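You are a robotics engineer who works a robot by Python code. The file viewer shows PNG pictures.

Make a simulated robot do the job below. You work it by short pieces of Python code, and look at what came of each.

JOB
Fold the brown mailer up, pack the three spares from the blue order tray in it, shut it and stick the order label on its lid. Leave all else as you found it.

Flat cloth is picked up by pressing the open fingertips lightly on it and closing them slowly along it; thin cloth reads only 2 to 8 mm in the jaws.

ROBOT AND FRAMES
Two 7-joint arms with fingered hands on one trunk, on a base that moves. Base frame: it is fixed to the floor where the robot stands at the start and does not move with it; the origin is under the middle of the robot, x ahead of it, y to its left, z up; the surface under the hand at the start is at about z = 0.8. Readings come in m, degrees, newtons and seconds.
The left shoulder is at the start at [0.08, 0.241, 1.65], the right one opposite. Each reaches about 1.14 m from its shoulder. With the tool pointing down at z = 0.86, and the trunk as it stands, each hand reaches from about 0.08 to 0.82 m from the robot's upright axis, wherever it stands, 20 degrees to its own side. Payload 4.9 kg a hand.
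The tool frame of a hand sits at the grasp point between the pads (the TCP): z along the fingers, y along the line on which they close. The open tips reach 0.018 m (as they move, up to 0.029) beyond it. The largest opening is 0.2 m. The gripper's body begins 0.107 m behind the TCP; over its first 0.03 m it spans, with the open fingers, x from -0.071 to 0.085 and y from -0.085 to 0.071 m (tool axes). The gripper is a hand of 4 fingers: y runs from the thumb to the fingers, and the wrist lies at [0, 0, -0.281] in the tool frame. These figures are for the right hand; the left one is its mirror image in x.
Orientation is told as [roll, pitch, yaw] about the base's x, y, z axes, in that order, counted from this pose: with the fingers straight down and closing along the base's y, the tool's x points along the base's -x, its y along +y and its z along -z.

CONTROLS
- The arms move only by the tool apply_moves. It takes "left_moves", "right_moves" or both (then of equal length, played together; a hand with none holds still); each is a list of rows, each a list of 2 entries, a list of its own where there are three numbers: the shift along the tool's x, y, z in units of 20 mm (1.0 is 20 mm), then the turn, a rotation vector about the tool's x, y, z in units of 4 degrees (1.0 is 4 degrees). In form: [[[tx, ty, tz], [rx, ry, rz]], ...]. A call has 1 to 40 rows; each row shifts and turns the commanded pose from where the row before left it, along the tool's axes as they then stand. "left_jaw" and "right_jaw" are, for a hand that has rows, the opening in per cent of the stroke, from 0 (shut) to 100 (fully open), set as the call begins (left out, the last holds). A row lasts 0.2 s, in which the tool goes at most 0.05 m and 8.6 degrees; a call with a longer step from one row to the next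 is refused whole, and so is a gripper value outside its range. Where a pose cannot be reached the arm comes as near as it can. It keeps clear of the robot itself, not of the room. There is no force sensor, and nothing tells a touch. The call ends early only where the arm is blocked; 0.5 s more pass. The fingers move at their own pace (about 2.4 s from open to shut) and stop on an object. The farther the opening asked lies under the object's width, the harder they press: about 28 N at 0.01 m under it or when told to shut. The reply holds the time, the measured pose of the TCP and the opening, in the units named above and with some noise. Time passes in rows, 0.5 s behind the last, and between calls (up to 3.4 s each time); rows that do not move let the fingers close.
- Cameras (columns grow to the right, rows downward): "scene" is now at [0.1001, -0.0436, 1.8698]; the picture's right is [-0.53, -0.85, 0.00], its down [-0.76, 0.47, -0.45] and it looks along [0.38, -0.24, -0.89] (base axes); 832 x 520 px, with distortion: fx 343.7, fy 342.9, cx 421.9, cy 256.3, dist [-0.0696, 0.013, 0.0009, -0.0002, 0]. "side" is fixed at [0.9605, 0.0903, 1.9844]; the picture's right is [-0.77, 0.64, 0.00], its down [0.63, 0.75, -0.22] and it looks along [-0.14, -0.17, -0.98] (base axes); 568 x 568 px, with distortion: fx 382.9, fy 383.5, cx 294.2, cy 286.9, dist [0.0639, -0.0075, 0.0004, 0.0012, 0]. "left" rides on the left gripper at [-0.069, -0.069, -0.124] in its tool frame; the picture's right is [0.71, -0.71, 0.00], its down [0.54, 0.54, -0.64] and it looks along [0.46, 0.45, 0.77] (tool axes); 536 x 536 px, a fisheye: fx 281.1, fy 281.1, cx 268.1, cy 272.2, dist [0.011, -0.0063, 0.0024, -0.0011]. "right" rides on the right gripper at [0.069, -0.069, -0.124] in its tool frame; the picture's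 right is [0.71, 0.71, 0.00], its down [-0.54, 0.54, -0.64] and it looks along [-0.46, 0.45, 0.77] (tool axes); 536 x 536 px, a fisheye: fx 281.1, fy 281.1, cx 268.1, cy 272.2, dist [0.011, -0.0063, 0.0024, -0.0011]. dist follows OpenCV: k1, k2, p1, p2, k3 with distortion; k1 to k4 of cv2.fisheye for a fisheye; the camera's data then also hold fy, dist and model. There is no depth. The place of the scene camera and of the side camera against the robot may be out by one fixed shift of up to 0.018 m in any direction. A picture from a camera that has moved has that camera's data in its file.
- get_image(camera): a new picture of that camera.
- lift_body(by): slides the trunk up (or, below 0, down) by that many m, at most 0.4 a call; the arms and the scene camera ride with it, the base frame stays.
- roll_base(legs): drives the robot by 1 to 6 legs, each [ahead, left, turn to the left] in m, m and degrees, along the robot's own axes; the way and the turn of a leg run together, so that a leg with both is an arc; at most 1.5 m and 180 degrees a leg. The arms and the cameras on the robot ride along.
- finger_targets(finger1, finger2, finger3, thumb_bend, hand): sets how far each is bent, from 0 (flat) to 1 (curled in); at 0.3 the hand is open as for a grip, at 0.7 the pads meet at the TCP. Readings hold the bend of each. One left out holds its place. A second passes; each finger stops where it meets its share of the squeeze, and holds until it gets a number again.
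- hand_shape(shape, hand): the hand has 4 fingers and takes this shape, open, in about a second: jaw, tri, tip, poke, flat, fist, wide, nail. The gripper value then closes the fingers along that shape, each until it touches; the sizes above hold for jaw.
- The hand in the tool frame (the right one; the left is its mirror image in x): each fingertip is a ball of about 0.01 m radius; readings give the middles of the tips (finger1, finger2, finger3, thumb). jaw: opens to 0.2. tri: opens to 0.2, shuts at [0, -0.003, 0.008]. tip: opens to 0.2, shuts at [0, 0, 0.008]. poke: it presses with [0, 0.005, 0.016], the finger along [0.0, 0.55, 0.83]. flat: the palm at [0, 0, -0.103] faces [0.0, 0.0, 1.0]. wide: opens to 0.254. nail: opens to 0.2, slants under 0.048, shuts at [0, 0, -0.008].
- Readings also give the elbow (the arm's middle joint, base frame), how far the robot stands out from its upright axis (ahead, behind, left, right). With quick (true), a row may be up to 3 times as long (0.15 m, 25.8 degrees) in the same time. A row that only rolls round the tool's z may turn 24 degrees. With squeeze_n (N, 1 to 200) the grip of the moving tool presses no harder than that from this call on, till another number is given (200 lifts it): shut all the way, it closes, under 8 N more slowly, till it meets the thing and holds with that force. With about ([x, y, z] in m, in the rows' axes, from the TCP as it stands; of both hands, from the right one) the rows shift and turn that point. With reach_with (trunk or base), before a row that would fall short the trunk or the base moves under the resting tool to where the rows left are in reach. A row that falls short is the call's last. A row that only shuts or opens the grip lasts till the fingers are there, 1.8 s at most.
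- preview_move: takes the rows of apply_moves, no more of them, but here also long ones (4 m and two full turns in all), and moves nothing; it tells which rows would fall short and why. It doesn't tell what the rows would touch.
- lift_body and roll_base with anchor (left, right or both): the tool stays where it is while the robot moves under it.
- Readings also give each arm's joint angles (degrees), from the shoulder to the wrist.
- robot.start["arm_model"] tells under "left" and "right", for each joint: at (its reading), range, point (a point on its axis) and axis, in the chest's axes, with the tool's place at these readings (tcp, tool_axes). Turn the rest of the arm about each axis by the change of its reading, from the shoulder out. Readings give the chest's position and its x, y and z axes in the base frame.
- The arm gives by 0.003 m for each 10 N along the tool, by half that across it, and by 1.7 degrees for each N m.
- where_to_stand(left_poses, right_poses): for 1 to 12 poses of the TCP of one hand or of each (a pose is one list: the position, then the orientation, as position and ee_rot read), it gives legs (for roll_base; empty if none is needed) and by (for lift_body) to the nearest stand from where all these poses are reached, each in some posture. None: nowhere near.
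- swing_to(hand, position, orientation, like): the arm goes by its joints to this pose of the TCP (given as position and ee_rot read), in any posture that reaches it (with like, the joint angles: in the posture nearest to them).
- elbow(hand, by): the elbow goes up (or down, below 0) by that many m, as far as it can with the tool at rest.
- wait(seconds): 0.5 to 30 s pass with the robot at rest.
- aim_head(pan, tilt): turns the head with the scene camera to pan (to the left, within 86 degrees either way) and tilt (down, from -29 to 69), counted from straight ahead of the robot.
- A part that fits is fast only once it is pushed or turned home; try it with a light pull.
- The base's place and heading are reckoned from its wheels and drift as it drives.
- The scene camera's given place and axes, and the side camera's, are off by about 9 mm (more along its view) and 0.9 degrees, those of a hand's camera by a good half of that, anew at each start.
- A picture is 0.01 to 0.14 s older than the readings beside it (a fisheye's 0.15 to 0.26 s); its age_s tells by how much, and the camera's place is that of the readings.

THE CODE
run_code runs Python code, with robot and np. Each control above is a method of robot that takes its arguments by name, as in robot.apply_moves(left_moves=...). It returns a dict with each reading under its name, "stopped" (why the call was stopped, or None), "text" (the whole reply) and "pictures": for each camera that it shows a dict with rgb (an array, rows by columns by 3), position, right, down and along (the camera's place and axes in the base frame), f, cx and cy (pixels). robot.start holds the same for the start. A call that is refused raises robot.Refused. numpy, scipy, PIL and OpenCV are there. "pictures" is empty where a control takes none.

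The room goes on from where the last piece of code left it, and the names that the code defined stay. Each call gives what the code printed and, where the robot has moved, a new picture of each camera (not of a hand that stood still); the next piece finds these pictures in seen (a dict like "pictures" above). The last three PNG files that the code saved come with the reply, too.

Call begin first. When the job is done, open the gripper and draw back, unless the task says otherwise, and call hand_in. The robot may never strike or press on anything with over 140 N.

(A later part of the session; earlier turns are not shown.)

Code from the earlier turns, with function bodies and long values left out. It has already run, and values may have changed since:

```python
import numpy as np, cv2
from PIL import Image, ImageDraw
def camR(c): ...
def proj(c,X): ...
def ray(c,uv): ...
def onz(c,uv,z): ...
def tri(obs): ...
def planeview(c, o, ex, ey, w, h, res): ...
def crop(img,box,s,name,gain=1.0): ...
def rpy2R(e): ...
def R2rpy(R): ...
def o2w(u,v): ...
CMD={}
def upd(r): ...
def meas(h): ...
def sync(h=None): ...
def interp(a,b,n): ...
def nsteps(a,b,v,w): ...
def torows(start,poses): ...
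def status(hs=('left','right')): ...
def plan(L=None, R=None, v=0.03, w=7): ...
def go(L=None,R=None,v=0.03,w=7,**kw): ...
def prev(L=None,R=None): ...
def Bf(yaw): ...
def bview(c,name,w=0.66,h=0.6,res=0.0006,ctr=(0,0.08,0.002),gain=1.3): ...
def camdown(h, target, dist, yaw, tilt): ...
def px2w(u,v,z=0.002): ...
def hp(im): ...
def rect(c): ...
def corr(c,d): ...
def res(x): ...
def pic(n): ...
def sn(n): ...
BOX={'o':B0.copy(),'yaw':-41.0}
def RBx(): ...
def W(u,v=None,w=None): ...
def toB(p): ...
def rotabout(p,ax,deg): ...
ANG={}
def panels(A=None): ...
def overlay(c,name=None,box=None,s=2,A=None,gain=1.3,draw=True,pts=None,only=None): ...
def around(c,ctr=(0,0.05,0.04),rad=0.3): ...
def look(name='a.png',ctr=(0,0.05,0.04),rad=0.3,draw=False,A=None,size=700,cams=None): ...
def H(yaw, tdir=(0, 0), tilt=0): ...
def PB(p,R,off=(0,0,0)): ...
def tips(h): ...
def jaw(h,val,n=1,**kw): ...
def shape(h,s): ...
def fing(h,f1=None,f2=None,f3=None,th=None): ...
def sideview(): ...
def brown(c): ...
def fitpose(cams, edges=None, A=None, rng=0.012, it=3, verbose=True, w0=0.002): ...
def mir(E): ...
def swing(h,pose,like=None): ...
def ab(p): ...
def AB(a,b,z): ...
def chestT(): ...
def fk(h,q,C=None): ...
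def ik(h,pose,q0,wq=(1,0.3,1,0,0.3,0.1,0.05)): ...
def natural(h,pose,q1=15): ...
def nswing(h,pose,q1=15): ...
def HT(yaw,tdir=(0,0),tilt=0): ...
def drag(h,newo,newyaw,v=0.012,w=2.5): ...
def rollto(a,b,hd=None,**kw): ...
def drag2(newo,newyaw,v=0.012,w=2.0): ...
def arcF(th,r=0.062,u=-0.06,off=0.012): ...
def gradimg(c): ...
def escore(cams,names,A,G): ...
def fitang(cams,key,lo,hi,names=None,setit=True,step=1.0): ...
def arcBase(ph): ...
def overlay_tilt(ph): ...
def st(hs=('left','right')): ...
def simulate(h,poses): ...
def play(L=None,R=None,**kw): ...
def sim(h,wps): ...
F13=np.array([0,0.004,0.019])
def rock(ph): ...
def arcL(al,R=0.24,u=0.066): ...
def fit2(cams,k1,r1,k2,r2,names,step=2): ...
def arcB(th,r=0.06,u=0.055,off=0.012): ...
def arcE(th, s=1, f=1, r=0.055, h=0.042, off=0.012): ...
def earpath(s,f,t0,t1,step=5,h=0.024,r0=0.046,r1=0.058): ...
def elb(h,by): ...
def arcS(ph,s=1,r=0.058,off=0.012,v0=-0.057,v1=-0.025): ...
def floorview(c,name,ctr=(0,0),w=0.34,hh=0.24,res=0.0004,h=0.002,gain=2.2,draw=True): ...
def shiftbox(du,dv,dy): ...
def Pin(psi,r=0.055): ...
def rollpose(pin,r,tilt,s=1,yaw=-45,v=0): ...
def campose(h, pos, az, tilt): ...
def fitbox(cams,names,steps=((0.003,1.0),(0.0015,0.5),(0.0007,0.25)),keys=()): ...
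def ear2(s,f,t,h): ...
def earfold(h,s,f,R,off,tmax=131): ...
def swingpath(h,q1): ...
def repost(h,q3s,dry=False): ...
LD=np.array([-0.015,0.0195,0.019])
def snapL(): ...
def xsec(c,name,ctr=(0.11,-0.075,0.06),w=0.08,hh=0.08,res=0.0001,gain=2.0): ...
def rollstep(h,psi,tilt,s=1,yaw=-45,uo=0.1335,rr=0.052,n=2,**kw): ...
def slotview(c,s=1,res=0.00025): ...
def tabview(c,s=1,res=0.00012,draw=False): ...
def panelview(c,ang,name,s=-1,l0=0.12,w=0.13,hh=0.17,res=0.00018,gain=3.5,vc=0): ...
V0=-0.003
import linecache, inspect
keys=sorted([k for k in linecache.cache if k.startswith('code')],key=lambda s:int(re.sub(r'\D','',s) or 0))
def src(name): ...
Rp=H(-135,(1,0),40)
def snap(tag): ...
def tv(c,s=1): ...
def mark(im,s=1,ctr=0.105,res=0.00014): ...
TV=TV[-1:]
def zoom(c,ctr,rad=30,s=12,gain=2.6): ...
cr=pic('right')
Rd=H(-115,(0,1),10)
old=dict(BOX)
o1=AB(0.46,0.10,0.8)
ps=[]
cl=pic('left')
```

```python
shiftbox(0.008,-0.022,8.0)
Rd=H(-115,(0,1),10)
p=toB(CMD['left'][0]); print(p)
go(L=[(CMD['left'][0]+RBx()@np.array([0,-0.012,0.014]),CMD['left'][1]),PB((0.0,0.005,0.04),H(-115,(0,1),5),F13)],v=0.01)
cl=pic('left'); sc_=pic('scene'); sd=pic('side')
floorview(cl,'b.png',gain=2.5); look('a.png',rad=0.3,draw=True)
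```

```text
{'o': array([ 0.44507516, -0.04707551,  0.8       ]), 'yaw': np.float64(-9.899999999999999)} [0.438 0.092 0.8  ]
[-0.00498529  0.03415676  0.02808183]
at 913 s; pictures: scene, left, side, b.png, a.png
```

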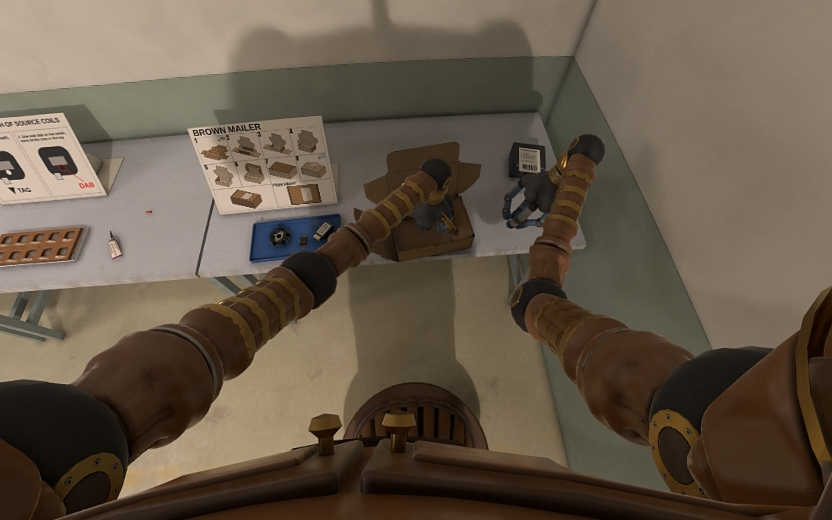

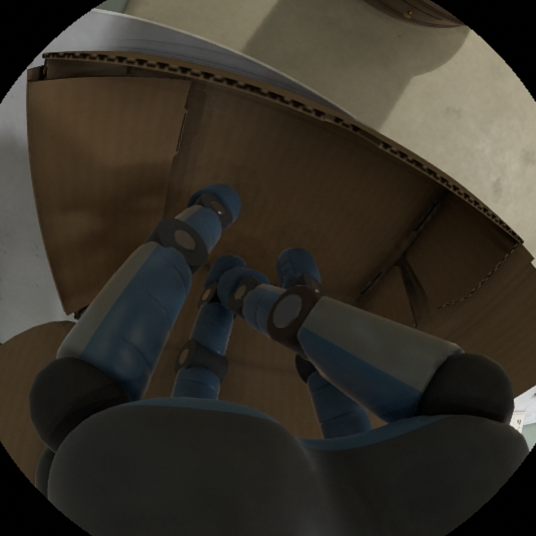

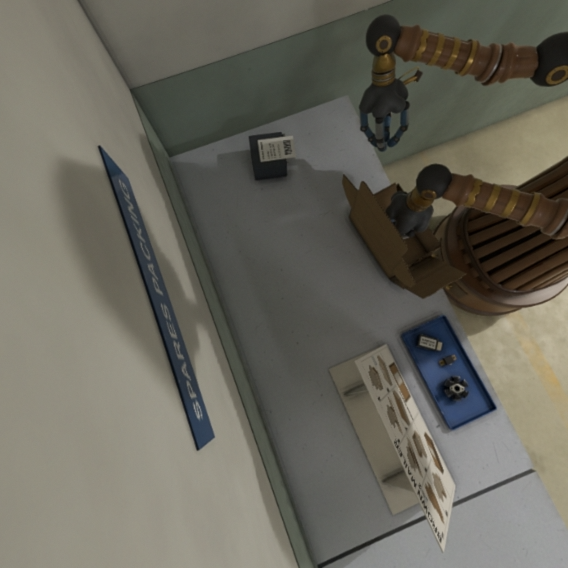

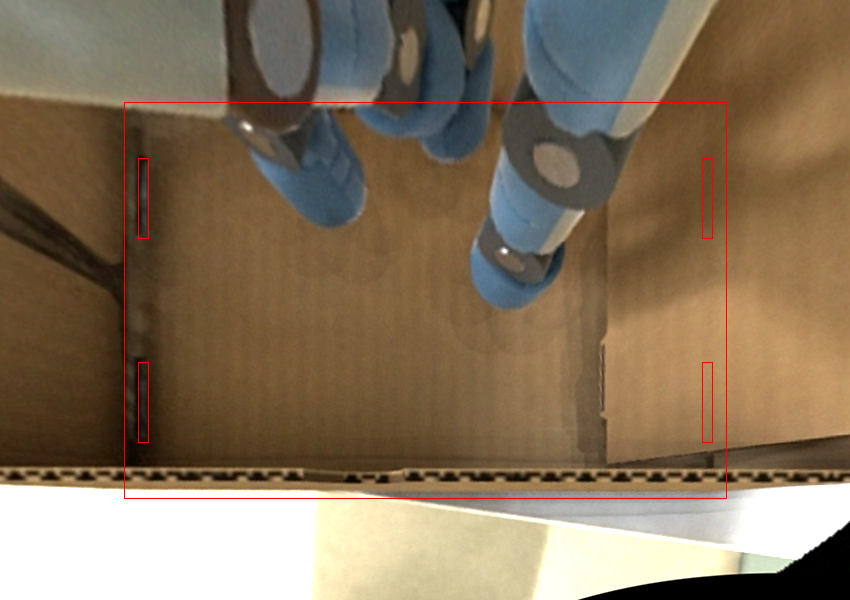

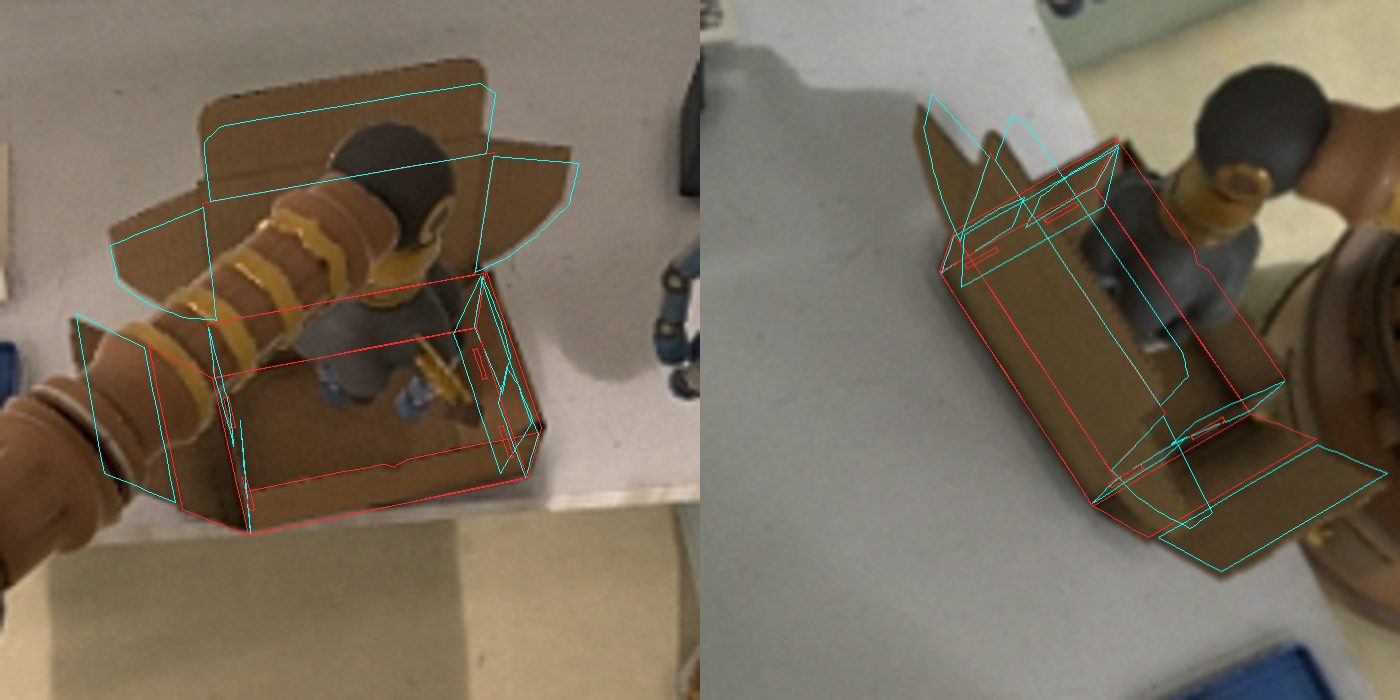

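```python
shiftbox(-0.0015,0.001,0); ANG['B']=86
Rp=H(-135,(1,0),36)
go(L=[PB((0.02,0.0,0.07),Rp,LD)],v=0.012,w=5)
def ttool(h):
    p,R=meas(h); return np.round((np.array([W(t) for t in tips(h)])-p)@R*1000,1)
print(ttool('left'))
fing('left',f3=0.72); upd(robot.wait(seconds=0.5)); print(ttool('left')); st(['left'])
cl=pic('left'); cr=pic('right')
Image.fromarray(np.hstack([np.clip(cl['rgb']*2.0,0,255).astype(np.uint8),np.clip(cr['rgb']*2.0,0,255).astype(np.uint8)])).resize((1608,804),Image.LANCZOS).save('c.png')
```

```text
{'o': array([ 0.44631816, -0.04576978,  0.8       ]), 'yaw': np.float64(-9.899999999999999)} [0.43878151 0.09362458 0.8       ]
[[-32.4   5.3  19.3]
 [  0.7  35.7  20. ]
 [ 24.4   3.3  17.2]
 [ -0.1  28.5  -9.8]]
[[-32.4   5.3  19.3]
 [  0.7  35.7  20. ]
 [ 13.1   0.4  11.5]
 [ -0.1  28.5  -9.8]]
L tcpB [-0.011  -0.0025  0.0718] err [-0.1  0.6  0.8] [-0.3 -0.2  0.3] w 0.0341 q [ 10  24 -38  67  46 -66 -17] elb ab [0.04 0.44 1.17]
   tips [[22, -22, 72], [21, 23, 70], [-12, 7, 57], [-1, 18, 92]] [0.57, 0.56, 0.67, 0.76]
at 917 s; pictures: scene, left, side, c.png
```

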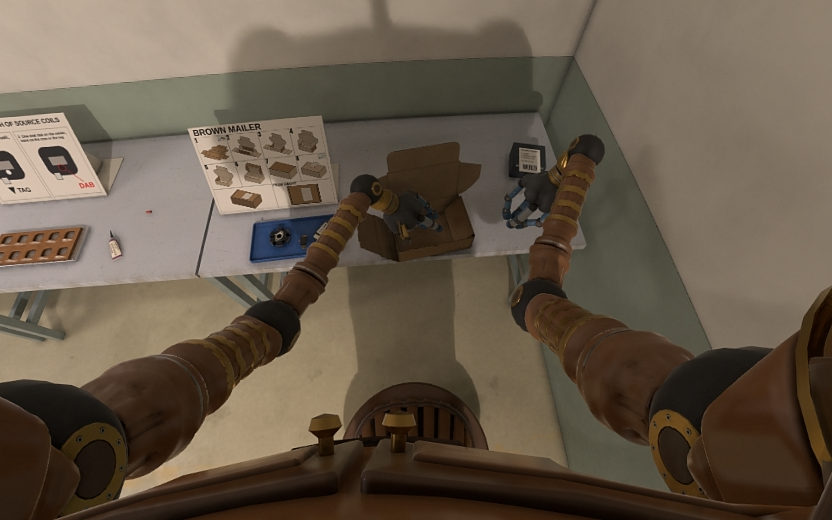

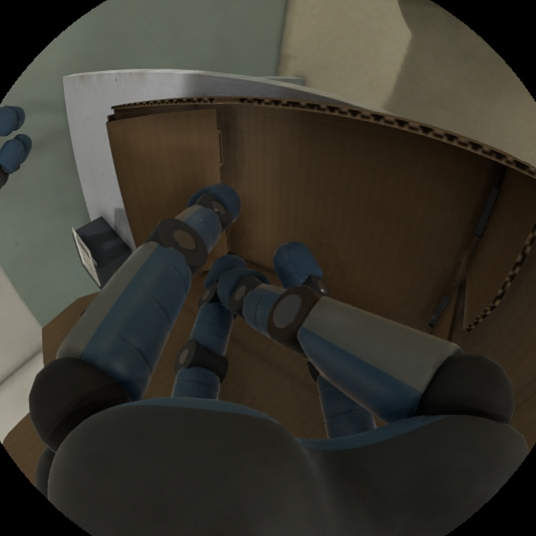

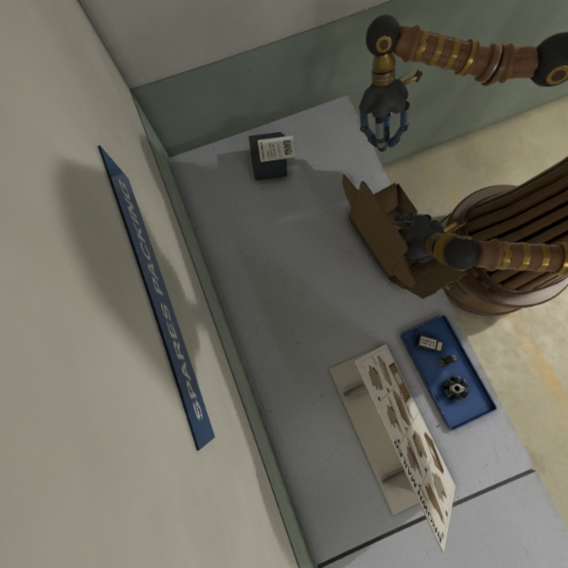

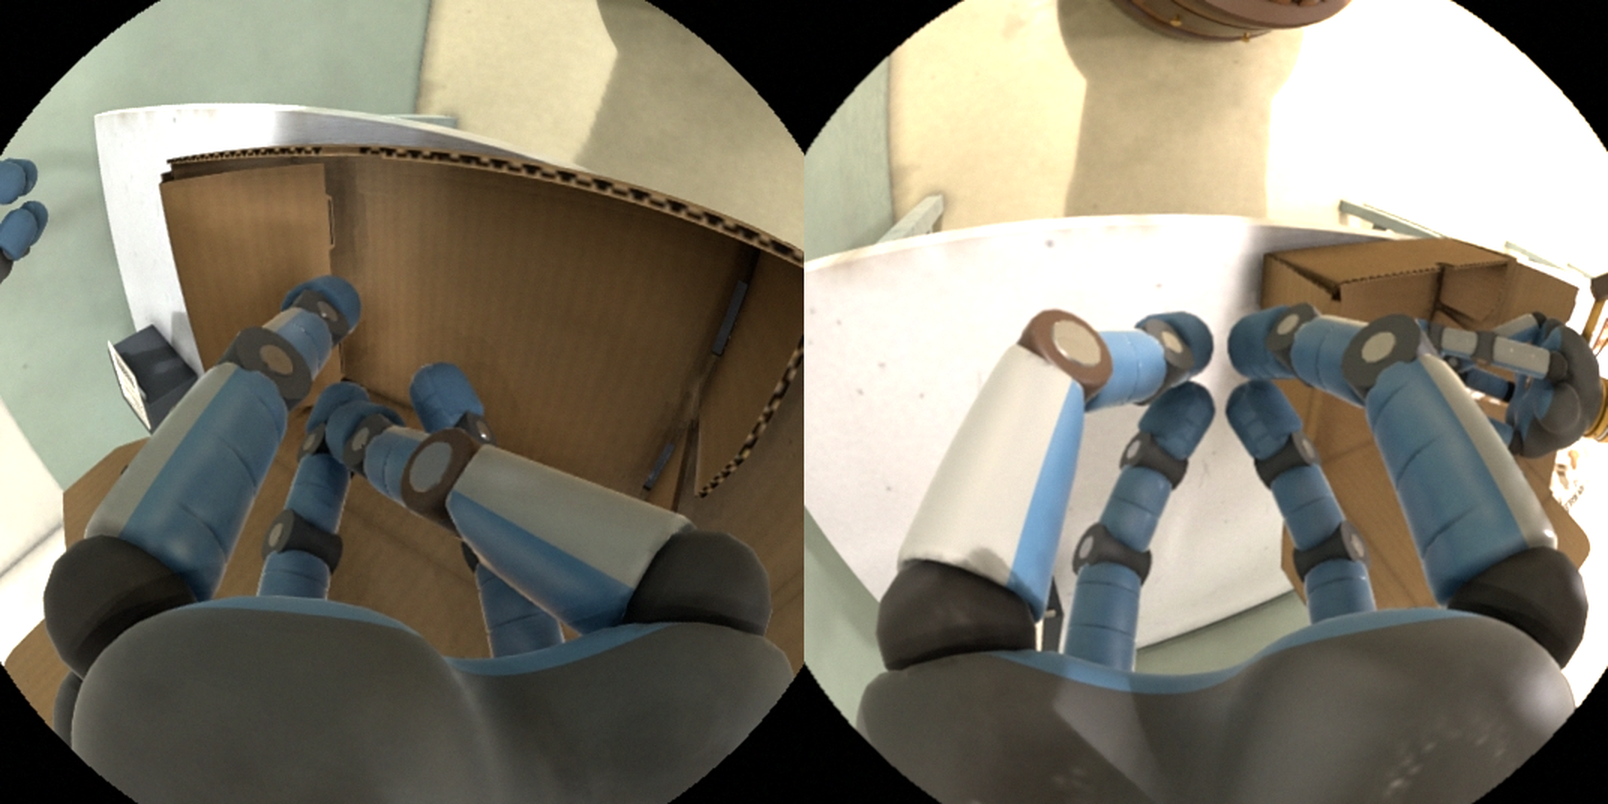

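```python
V0=0.0
def cage(u,h,t=36,r=0.015): return rollpose((u,h),r,t,v=V0)
go(R=[cage(0.135,0.125),cage(0.1215,0.104)],v=0.015,right_jaw=5)
go(R=[cage(0.1175,0.100)],v=0.003)
go(L=[PB((0.04,0.0,0.038),Rp,LD)],v=0.01)
TV=[]; snap('start'); cl=TV[-1][1]; cr=pic('right')
floorview(cl,'a.png',gain=2.5)
overlay(cr,'c.png',box=(180,70,420,380),s=3,gain=2.2,only=['Sr'])
Image.fromarray(np.hstack([zoom(cl,(110,120)),zoom(cr,(280,115))])).save('b.png')
```

```text
start eL [-1.4  0.4 -0.3] eR [2.  1.6 1.2] Ltips [[41, -22, 39], [39, 23, 37]] Rtips [[120, -9, 102], [136, 12, 89]]
at 922 s; pictures: scene, right, left, side, a.png, c.png, b.png
```

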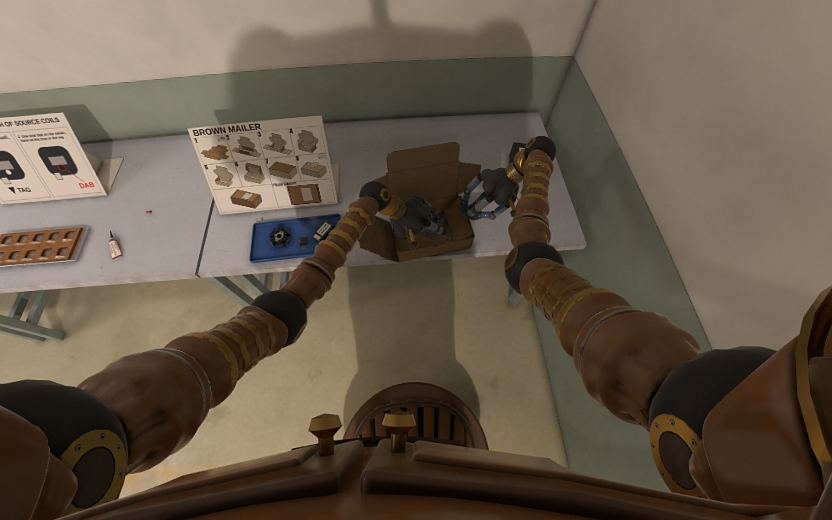

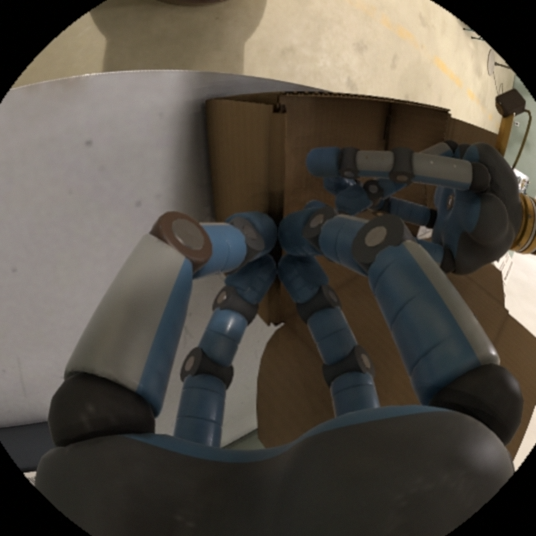

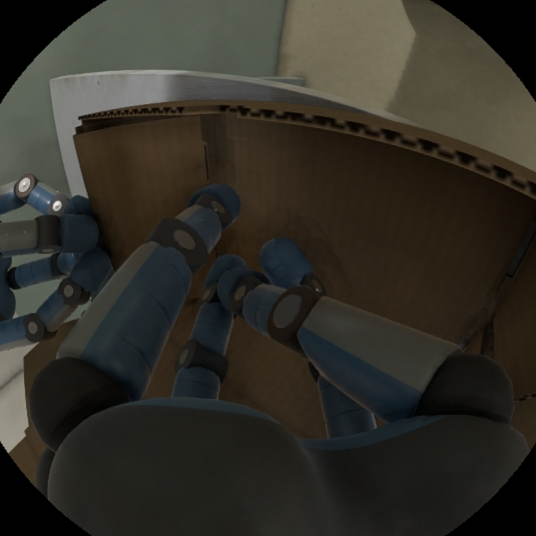

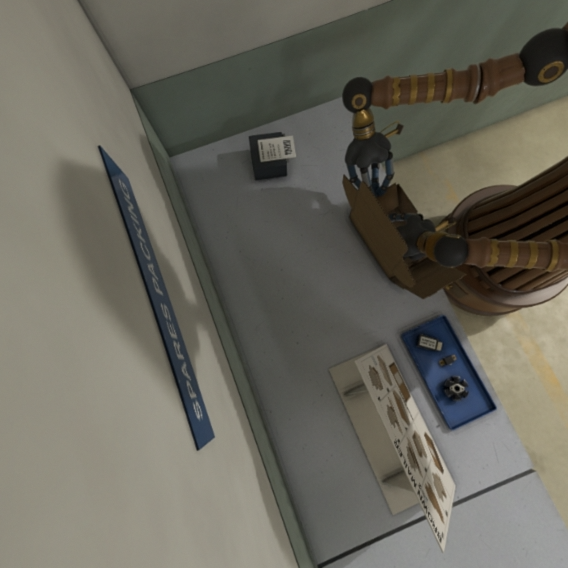

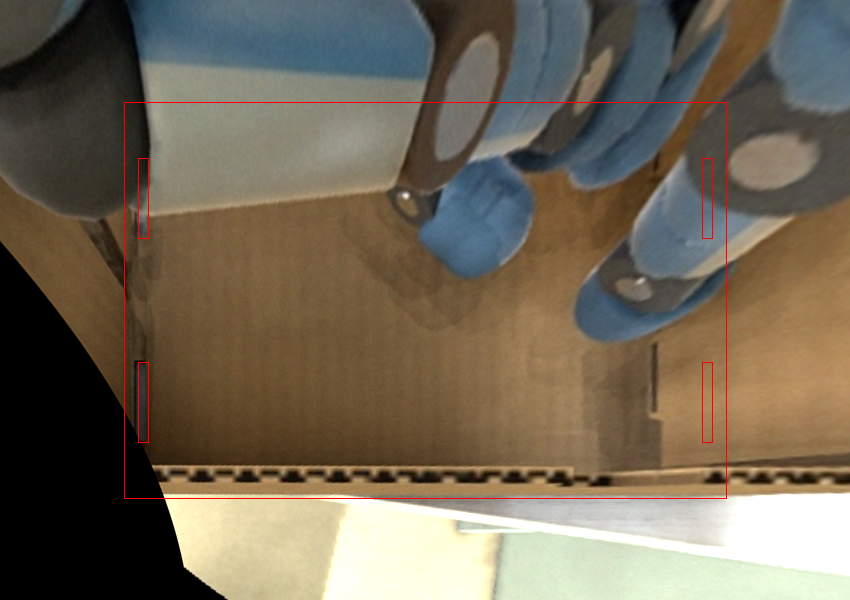

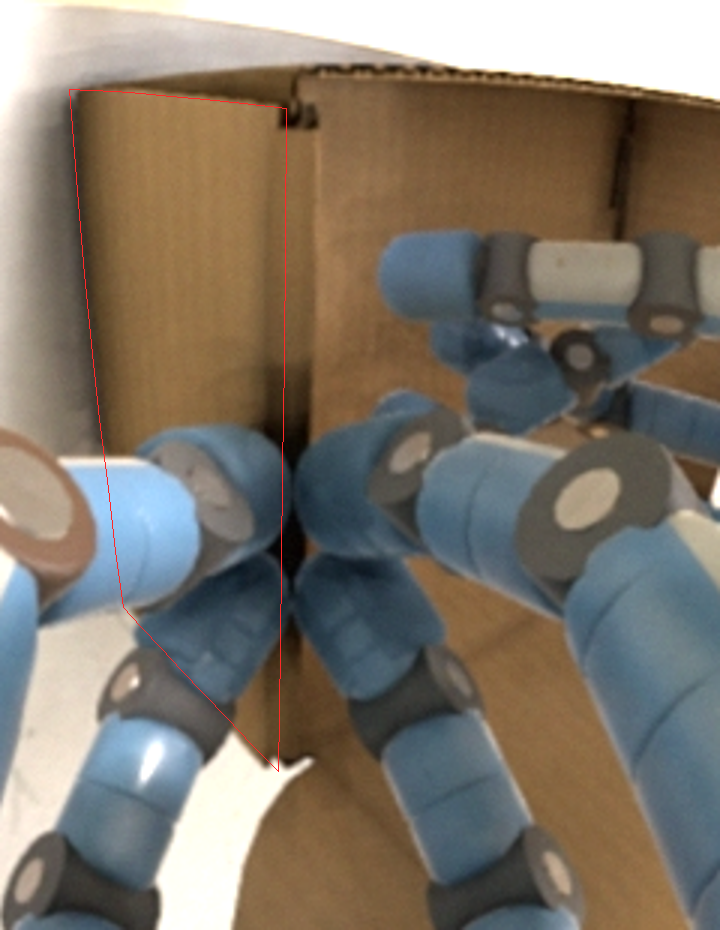

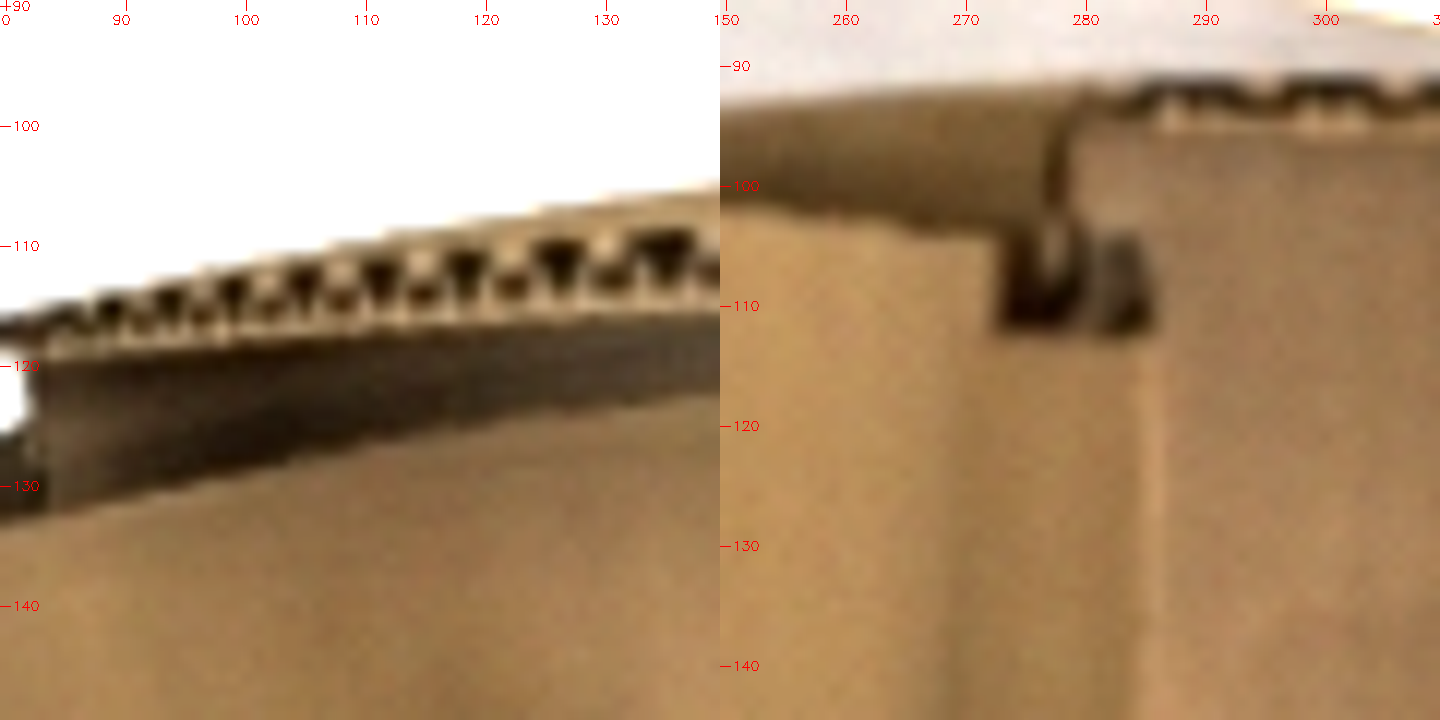

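```python
go(R=[cage(0.1145,0.095)],v=0.003); snap('cage')
CR=[]
for uu in [0.075,0.09,0.096,0.100,0.103]:
    go(L=[PB((uu,0.0,0.033),Rp,LD)],v=0.005,tol=0.03); snap(uu); CR.append(pic('right'))
Image.fromarray(np.hstack([mark(tv(c)) for t,c in TV[2:]])).save('a.png')
Image.fromarray(np.hstack([overlay(c,None,box=(190,80,320,350),s=2.4,gain=2.2,only=['Sr']) for c in CR])).save('c.png')
```

```text
cage eL [ 0.2  0.4 -0.5] eR [1.6 1.6 3.5] Ltips [[42, -22, 39], [41, 23, 37]] Rtips [[116, -9, 99], [132, 11, 87]]
0.075 eL [ 0.1  1.9 -0.1] eR [0.5 1.3 2.4] Ltips [[77, -20, 34], [76, 25, 32]] Rtips [[115, -9, 98], [132, 12, 85]]
0.09 eL [-0.7  1.4 -0.6] eR [0.7 1.1 2.2] Ltips [[91, -21, 34], [90, 24, 32]] Rtips [[116, -10, 98], [133, 11, 85]]
0.096 eL [-0.7  0.4 -0.8] eR [0.9 1.2 2. ] Ltips [[96, -21, 34], [96, 23, 31]] Rtips [[116, -9, 98], [133, 11, 84]]
0.1 eL [-0.4 -0.6  0.1] eR [1.3 1.7 2.2] Ltips [[100, -22, 35], [100, 22, 32]] Rtips [[116, -9, 98], [133, 12, 85]]
0.103 eL [-2.5  0.5  0.7] eR [1.3 1.5 2.3] Ltips [[100, -21, 34], [99, 23, 33]] Rtips [[116, -9, 98], [133, 12, 85]]
at 928 s; pictures: scene, right, left, side, a.png, c.png
```

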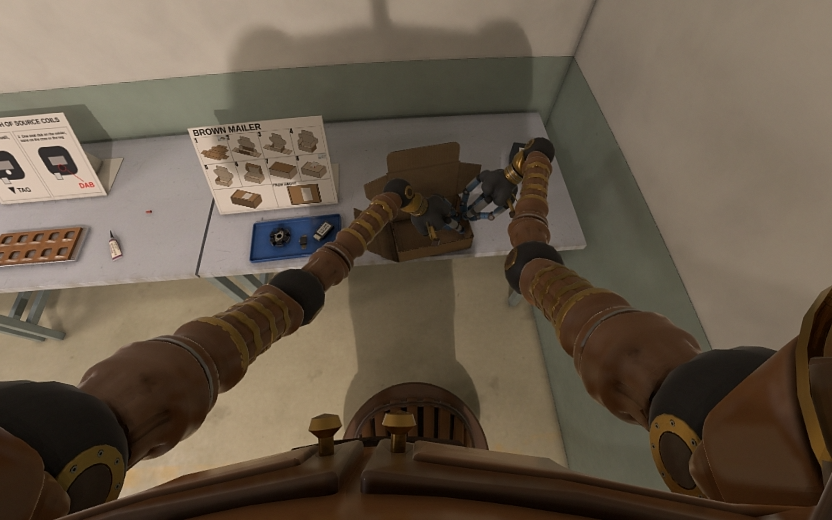

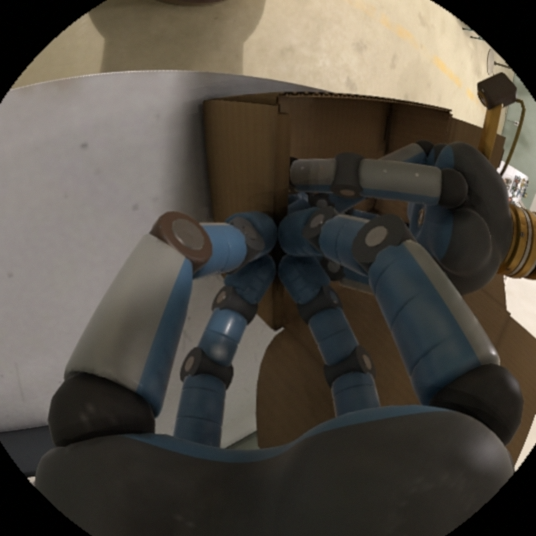

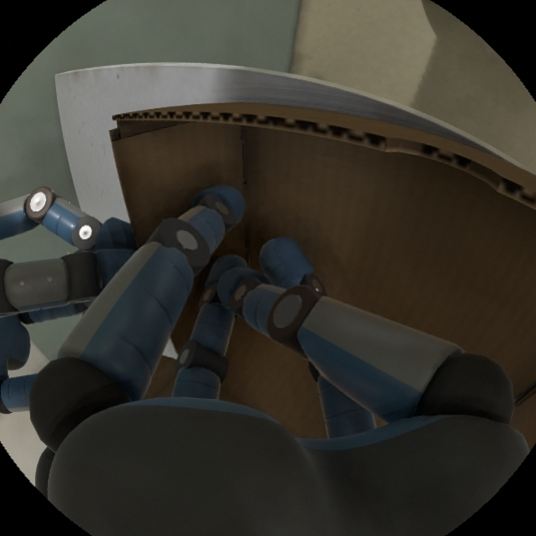

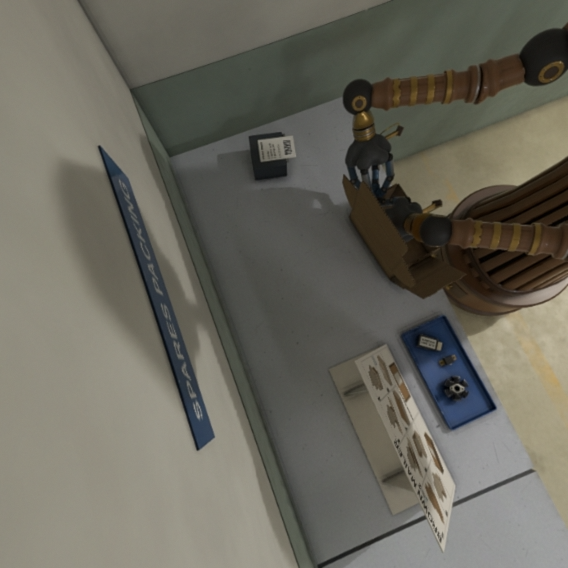

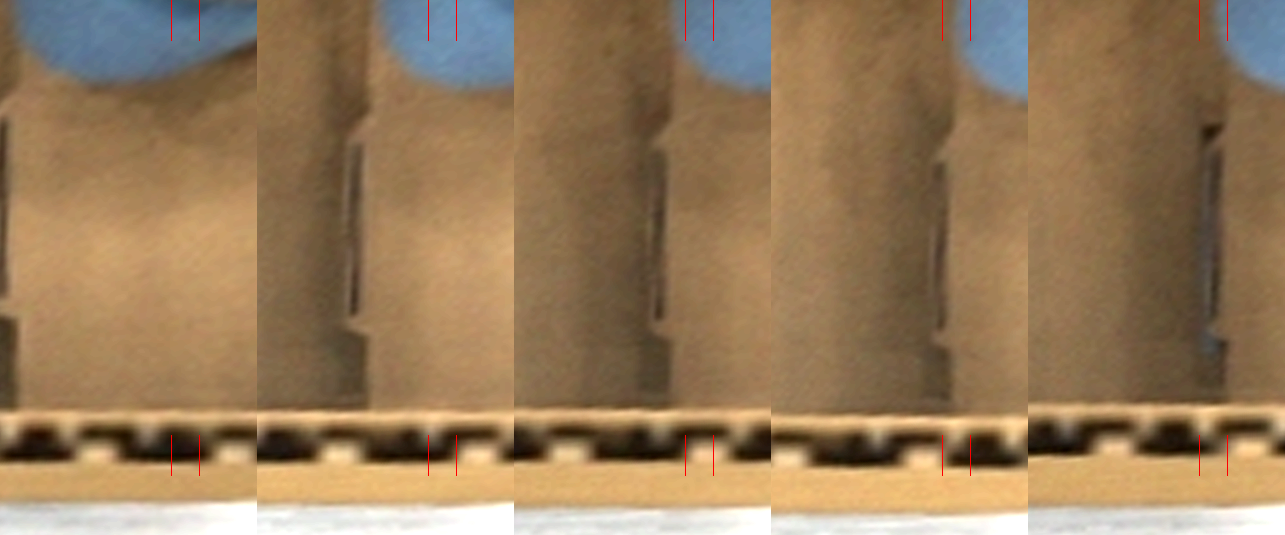

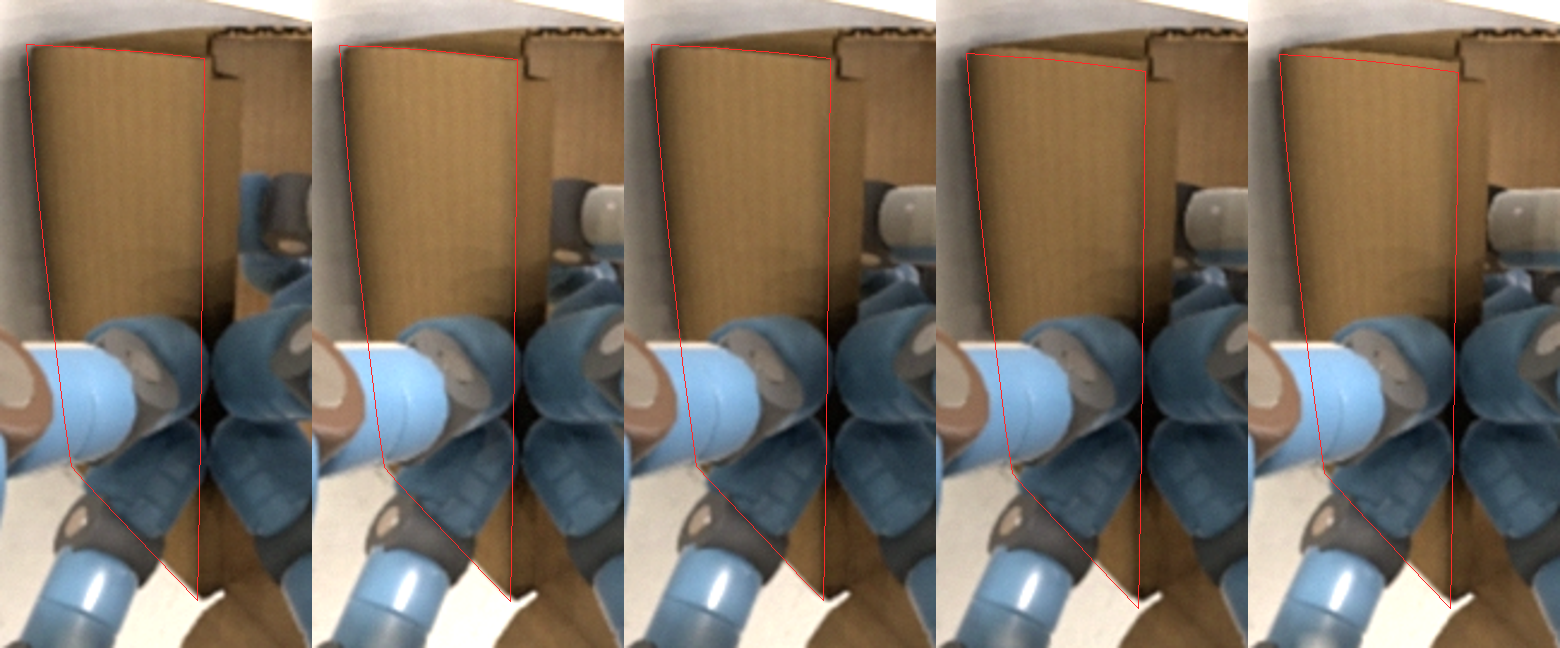

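```python
TV=TV[-1:]; CR=CR[-1:]
for hh in [0.091,0.087,0.083,0.080]:
    go(R=[cage(0.114,hh)],v=0.003,tol=0.03); snap(hh); CR.append(pic('right'))
Image.fromarray(np.hstack([mark(tv(c)) for t,c in TV])).save('a.png')
Image.fromarray(np.hstack([overlay(c,None,box=(190,80,320,350),s=2.4,gain=2.2,only=['Sr']) for c in CR])).save('c.png')
Image.fromarray(np.hstack([zoom(c,(245,165),rad=25,s=8,gain=3.6) for t,c in TV[::1]])).save('b.png')
```

```text
0.091 eL [-2.4  0.3  0.4] eR [3.1 2.4 4. ] Ltips [[100, -21, 34], [99, 23, 33]] Rtips [[116, -8, 96], [134, 13, 84]]
0.087 eL [-1.5 -0.4  0.3] eR [2.1 1.6 6.6] Ltips [[101, -21, 34], [100, 22, 33]] Rtips [[115, -9, 93], [133, 12, 82]]
0.083 eL [-0.8 -0.8  0.4] eR [1.3 0.8 9.2] Ltips [[101, -22, 34], [101, 22, 33]] Rtips [[113, -10, 93], [132, 11, 79]]
0.08 eL [-0.9 -1.   0.5] eR [ 2.4  3.4 10.5] Ltips [[101, -22, 34], [100, 22, 33]] Rtips [[114, -7, 91], [134, 14, 78]]
at 932 s; pictures: scene, right, side, a.png, c.png, b.png
```

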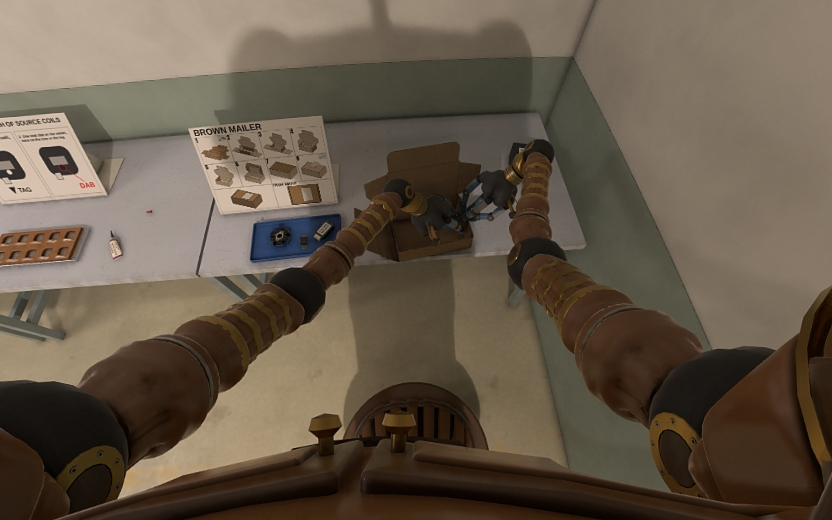

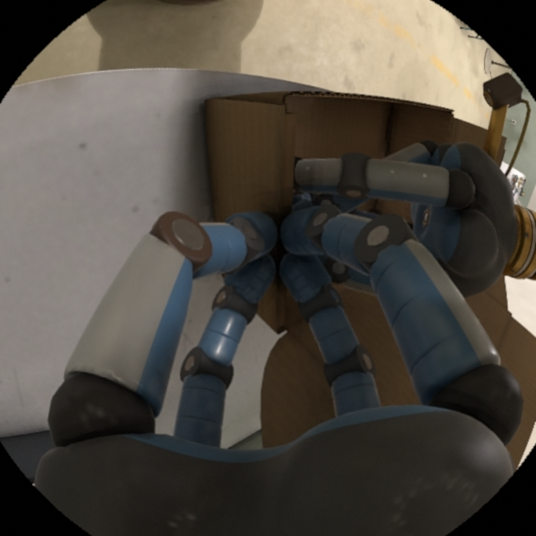

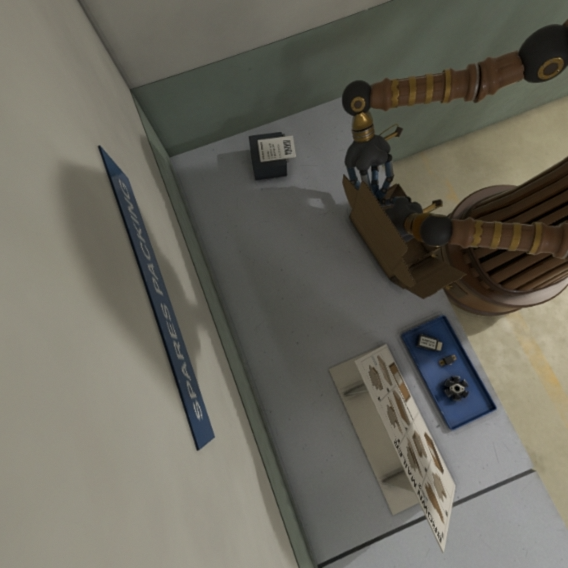

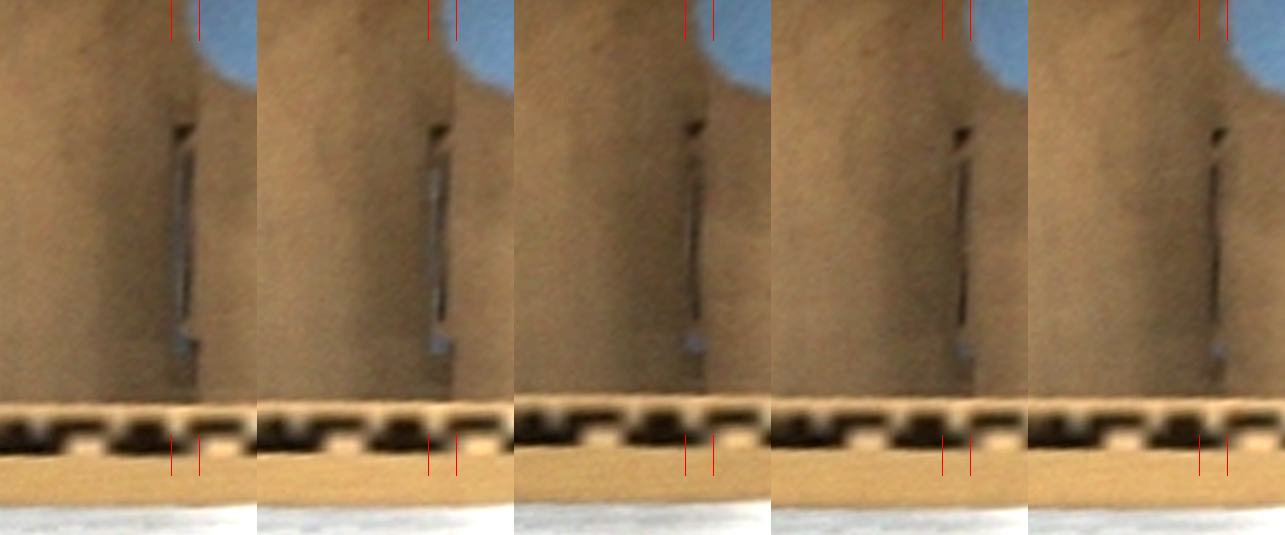

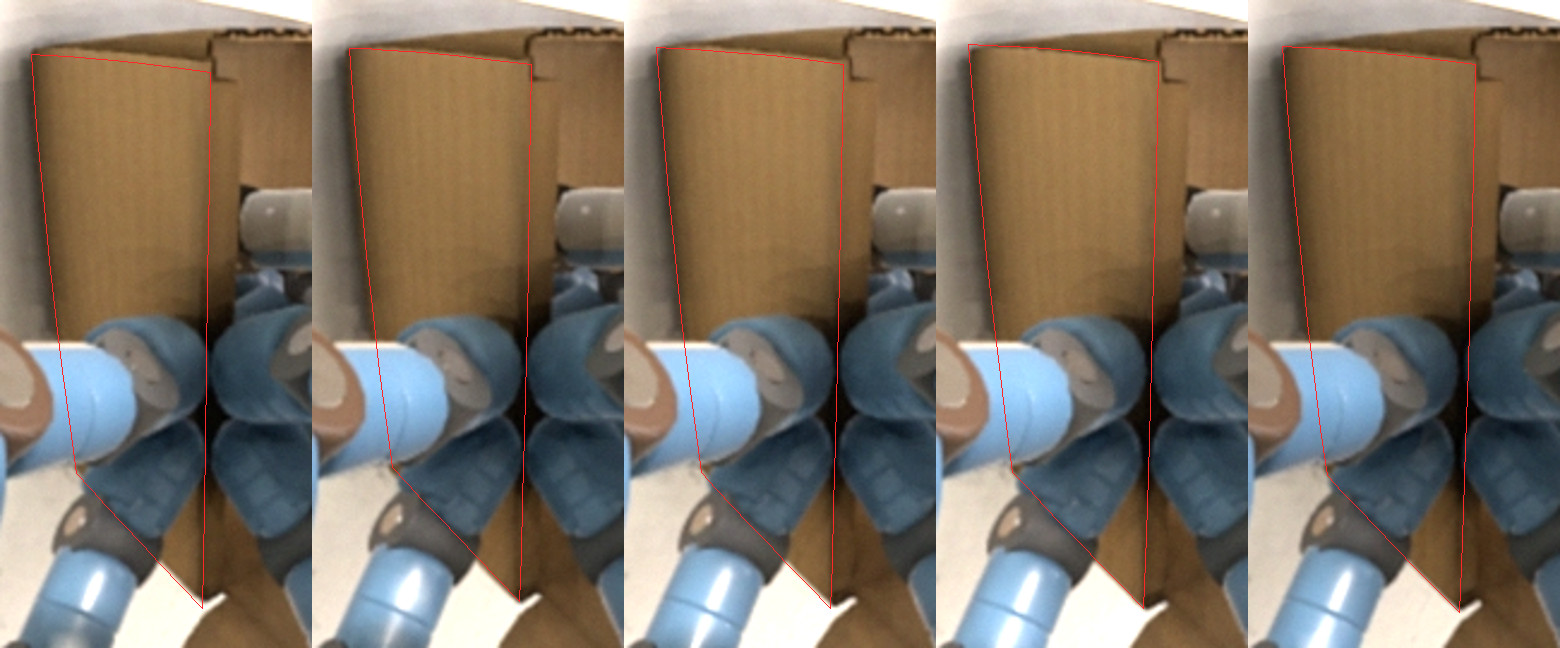

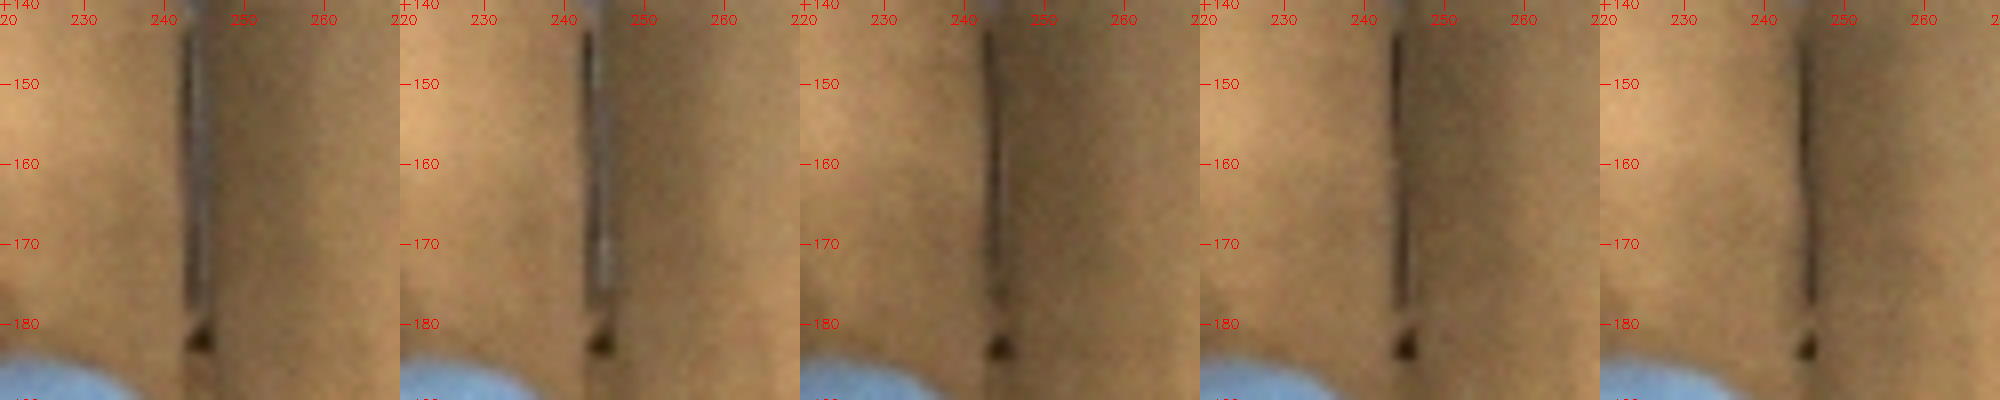

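```python
TV=TV[-1:]; CR=CR[-1:]
go(R=[cage(0.114,0.0765)],v=0.003,tol=0.03); snap('76'); CR.append(pic('right'))
go(L=[PB((0.092,0.0,0.033),Rp,LD)],v=0.003,tol=0.03); snap('Lback'); CR.append(pic('right'))
for hh in [0.086,0.094,0.103]:
    go(R=[cage(0.1145,hh)],v=0.003,tol=0.03); snap(hh); CR.append(pic('right'))
Image.fromarray(np.hstack([mark(tv(c)) for t,c in TV])).save('a.png')
Image.fromarray(np.hstack([overlay(c,None,box=(190,80,320,350),s=2.0,gain=2.2,only=['Sr']) for c in CR])).save('c.png')
```

```text
76 eL [-1.  -1.   0.9] eR [ 1.4  2.6 15.7] Ltips [[101, -22, 35], [100, 22, 33]] Rtips [[113, -8, 93], [132, 13, 79]]
Lback eL [ 0.8  0.6 -0. ] eR [ 1.1  2.7 15.7] Ltips [[94, -21, 34], [94, 23, 33]] Rtips [[114, -8, 94], [132, 13, 79]]
0.086 eL [ 0.8  0.7 -0.3] eR [1.6 2.5 7.5] Ltips [[94, -21, 33], [94, 23, 32]] Rtips [[117, -8, 93], [135, 12, 79]]
0.094 eL [-1.1  1.7  0.3] eR [-0.9  1.3  2.2] Ltips [[92, -20, 34], [92, 24, 33]] Rtips [[114, -9, 96], [132, 13, 81]]
0.103 eL [-0.9  1.6 -0. ] eR [0.  0.8 0.9] Ltips [[93, -20, 34], [92, 24, 33]] Rtips [[115, -11, 104], [131, 13, 91]]
at 939 s; pictures: scene, right, left, side, a.png, c.png
```

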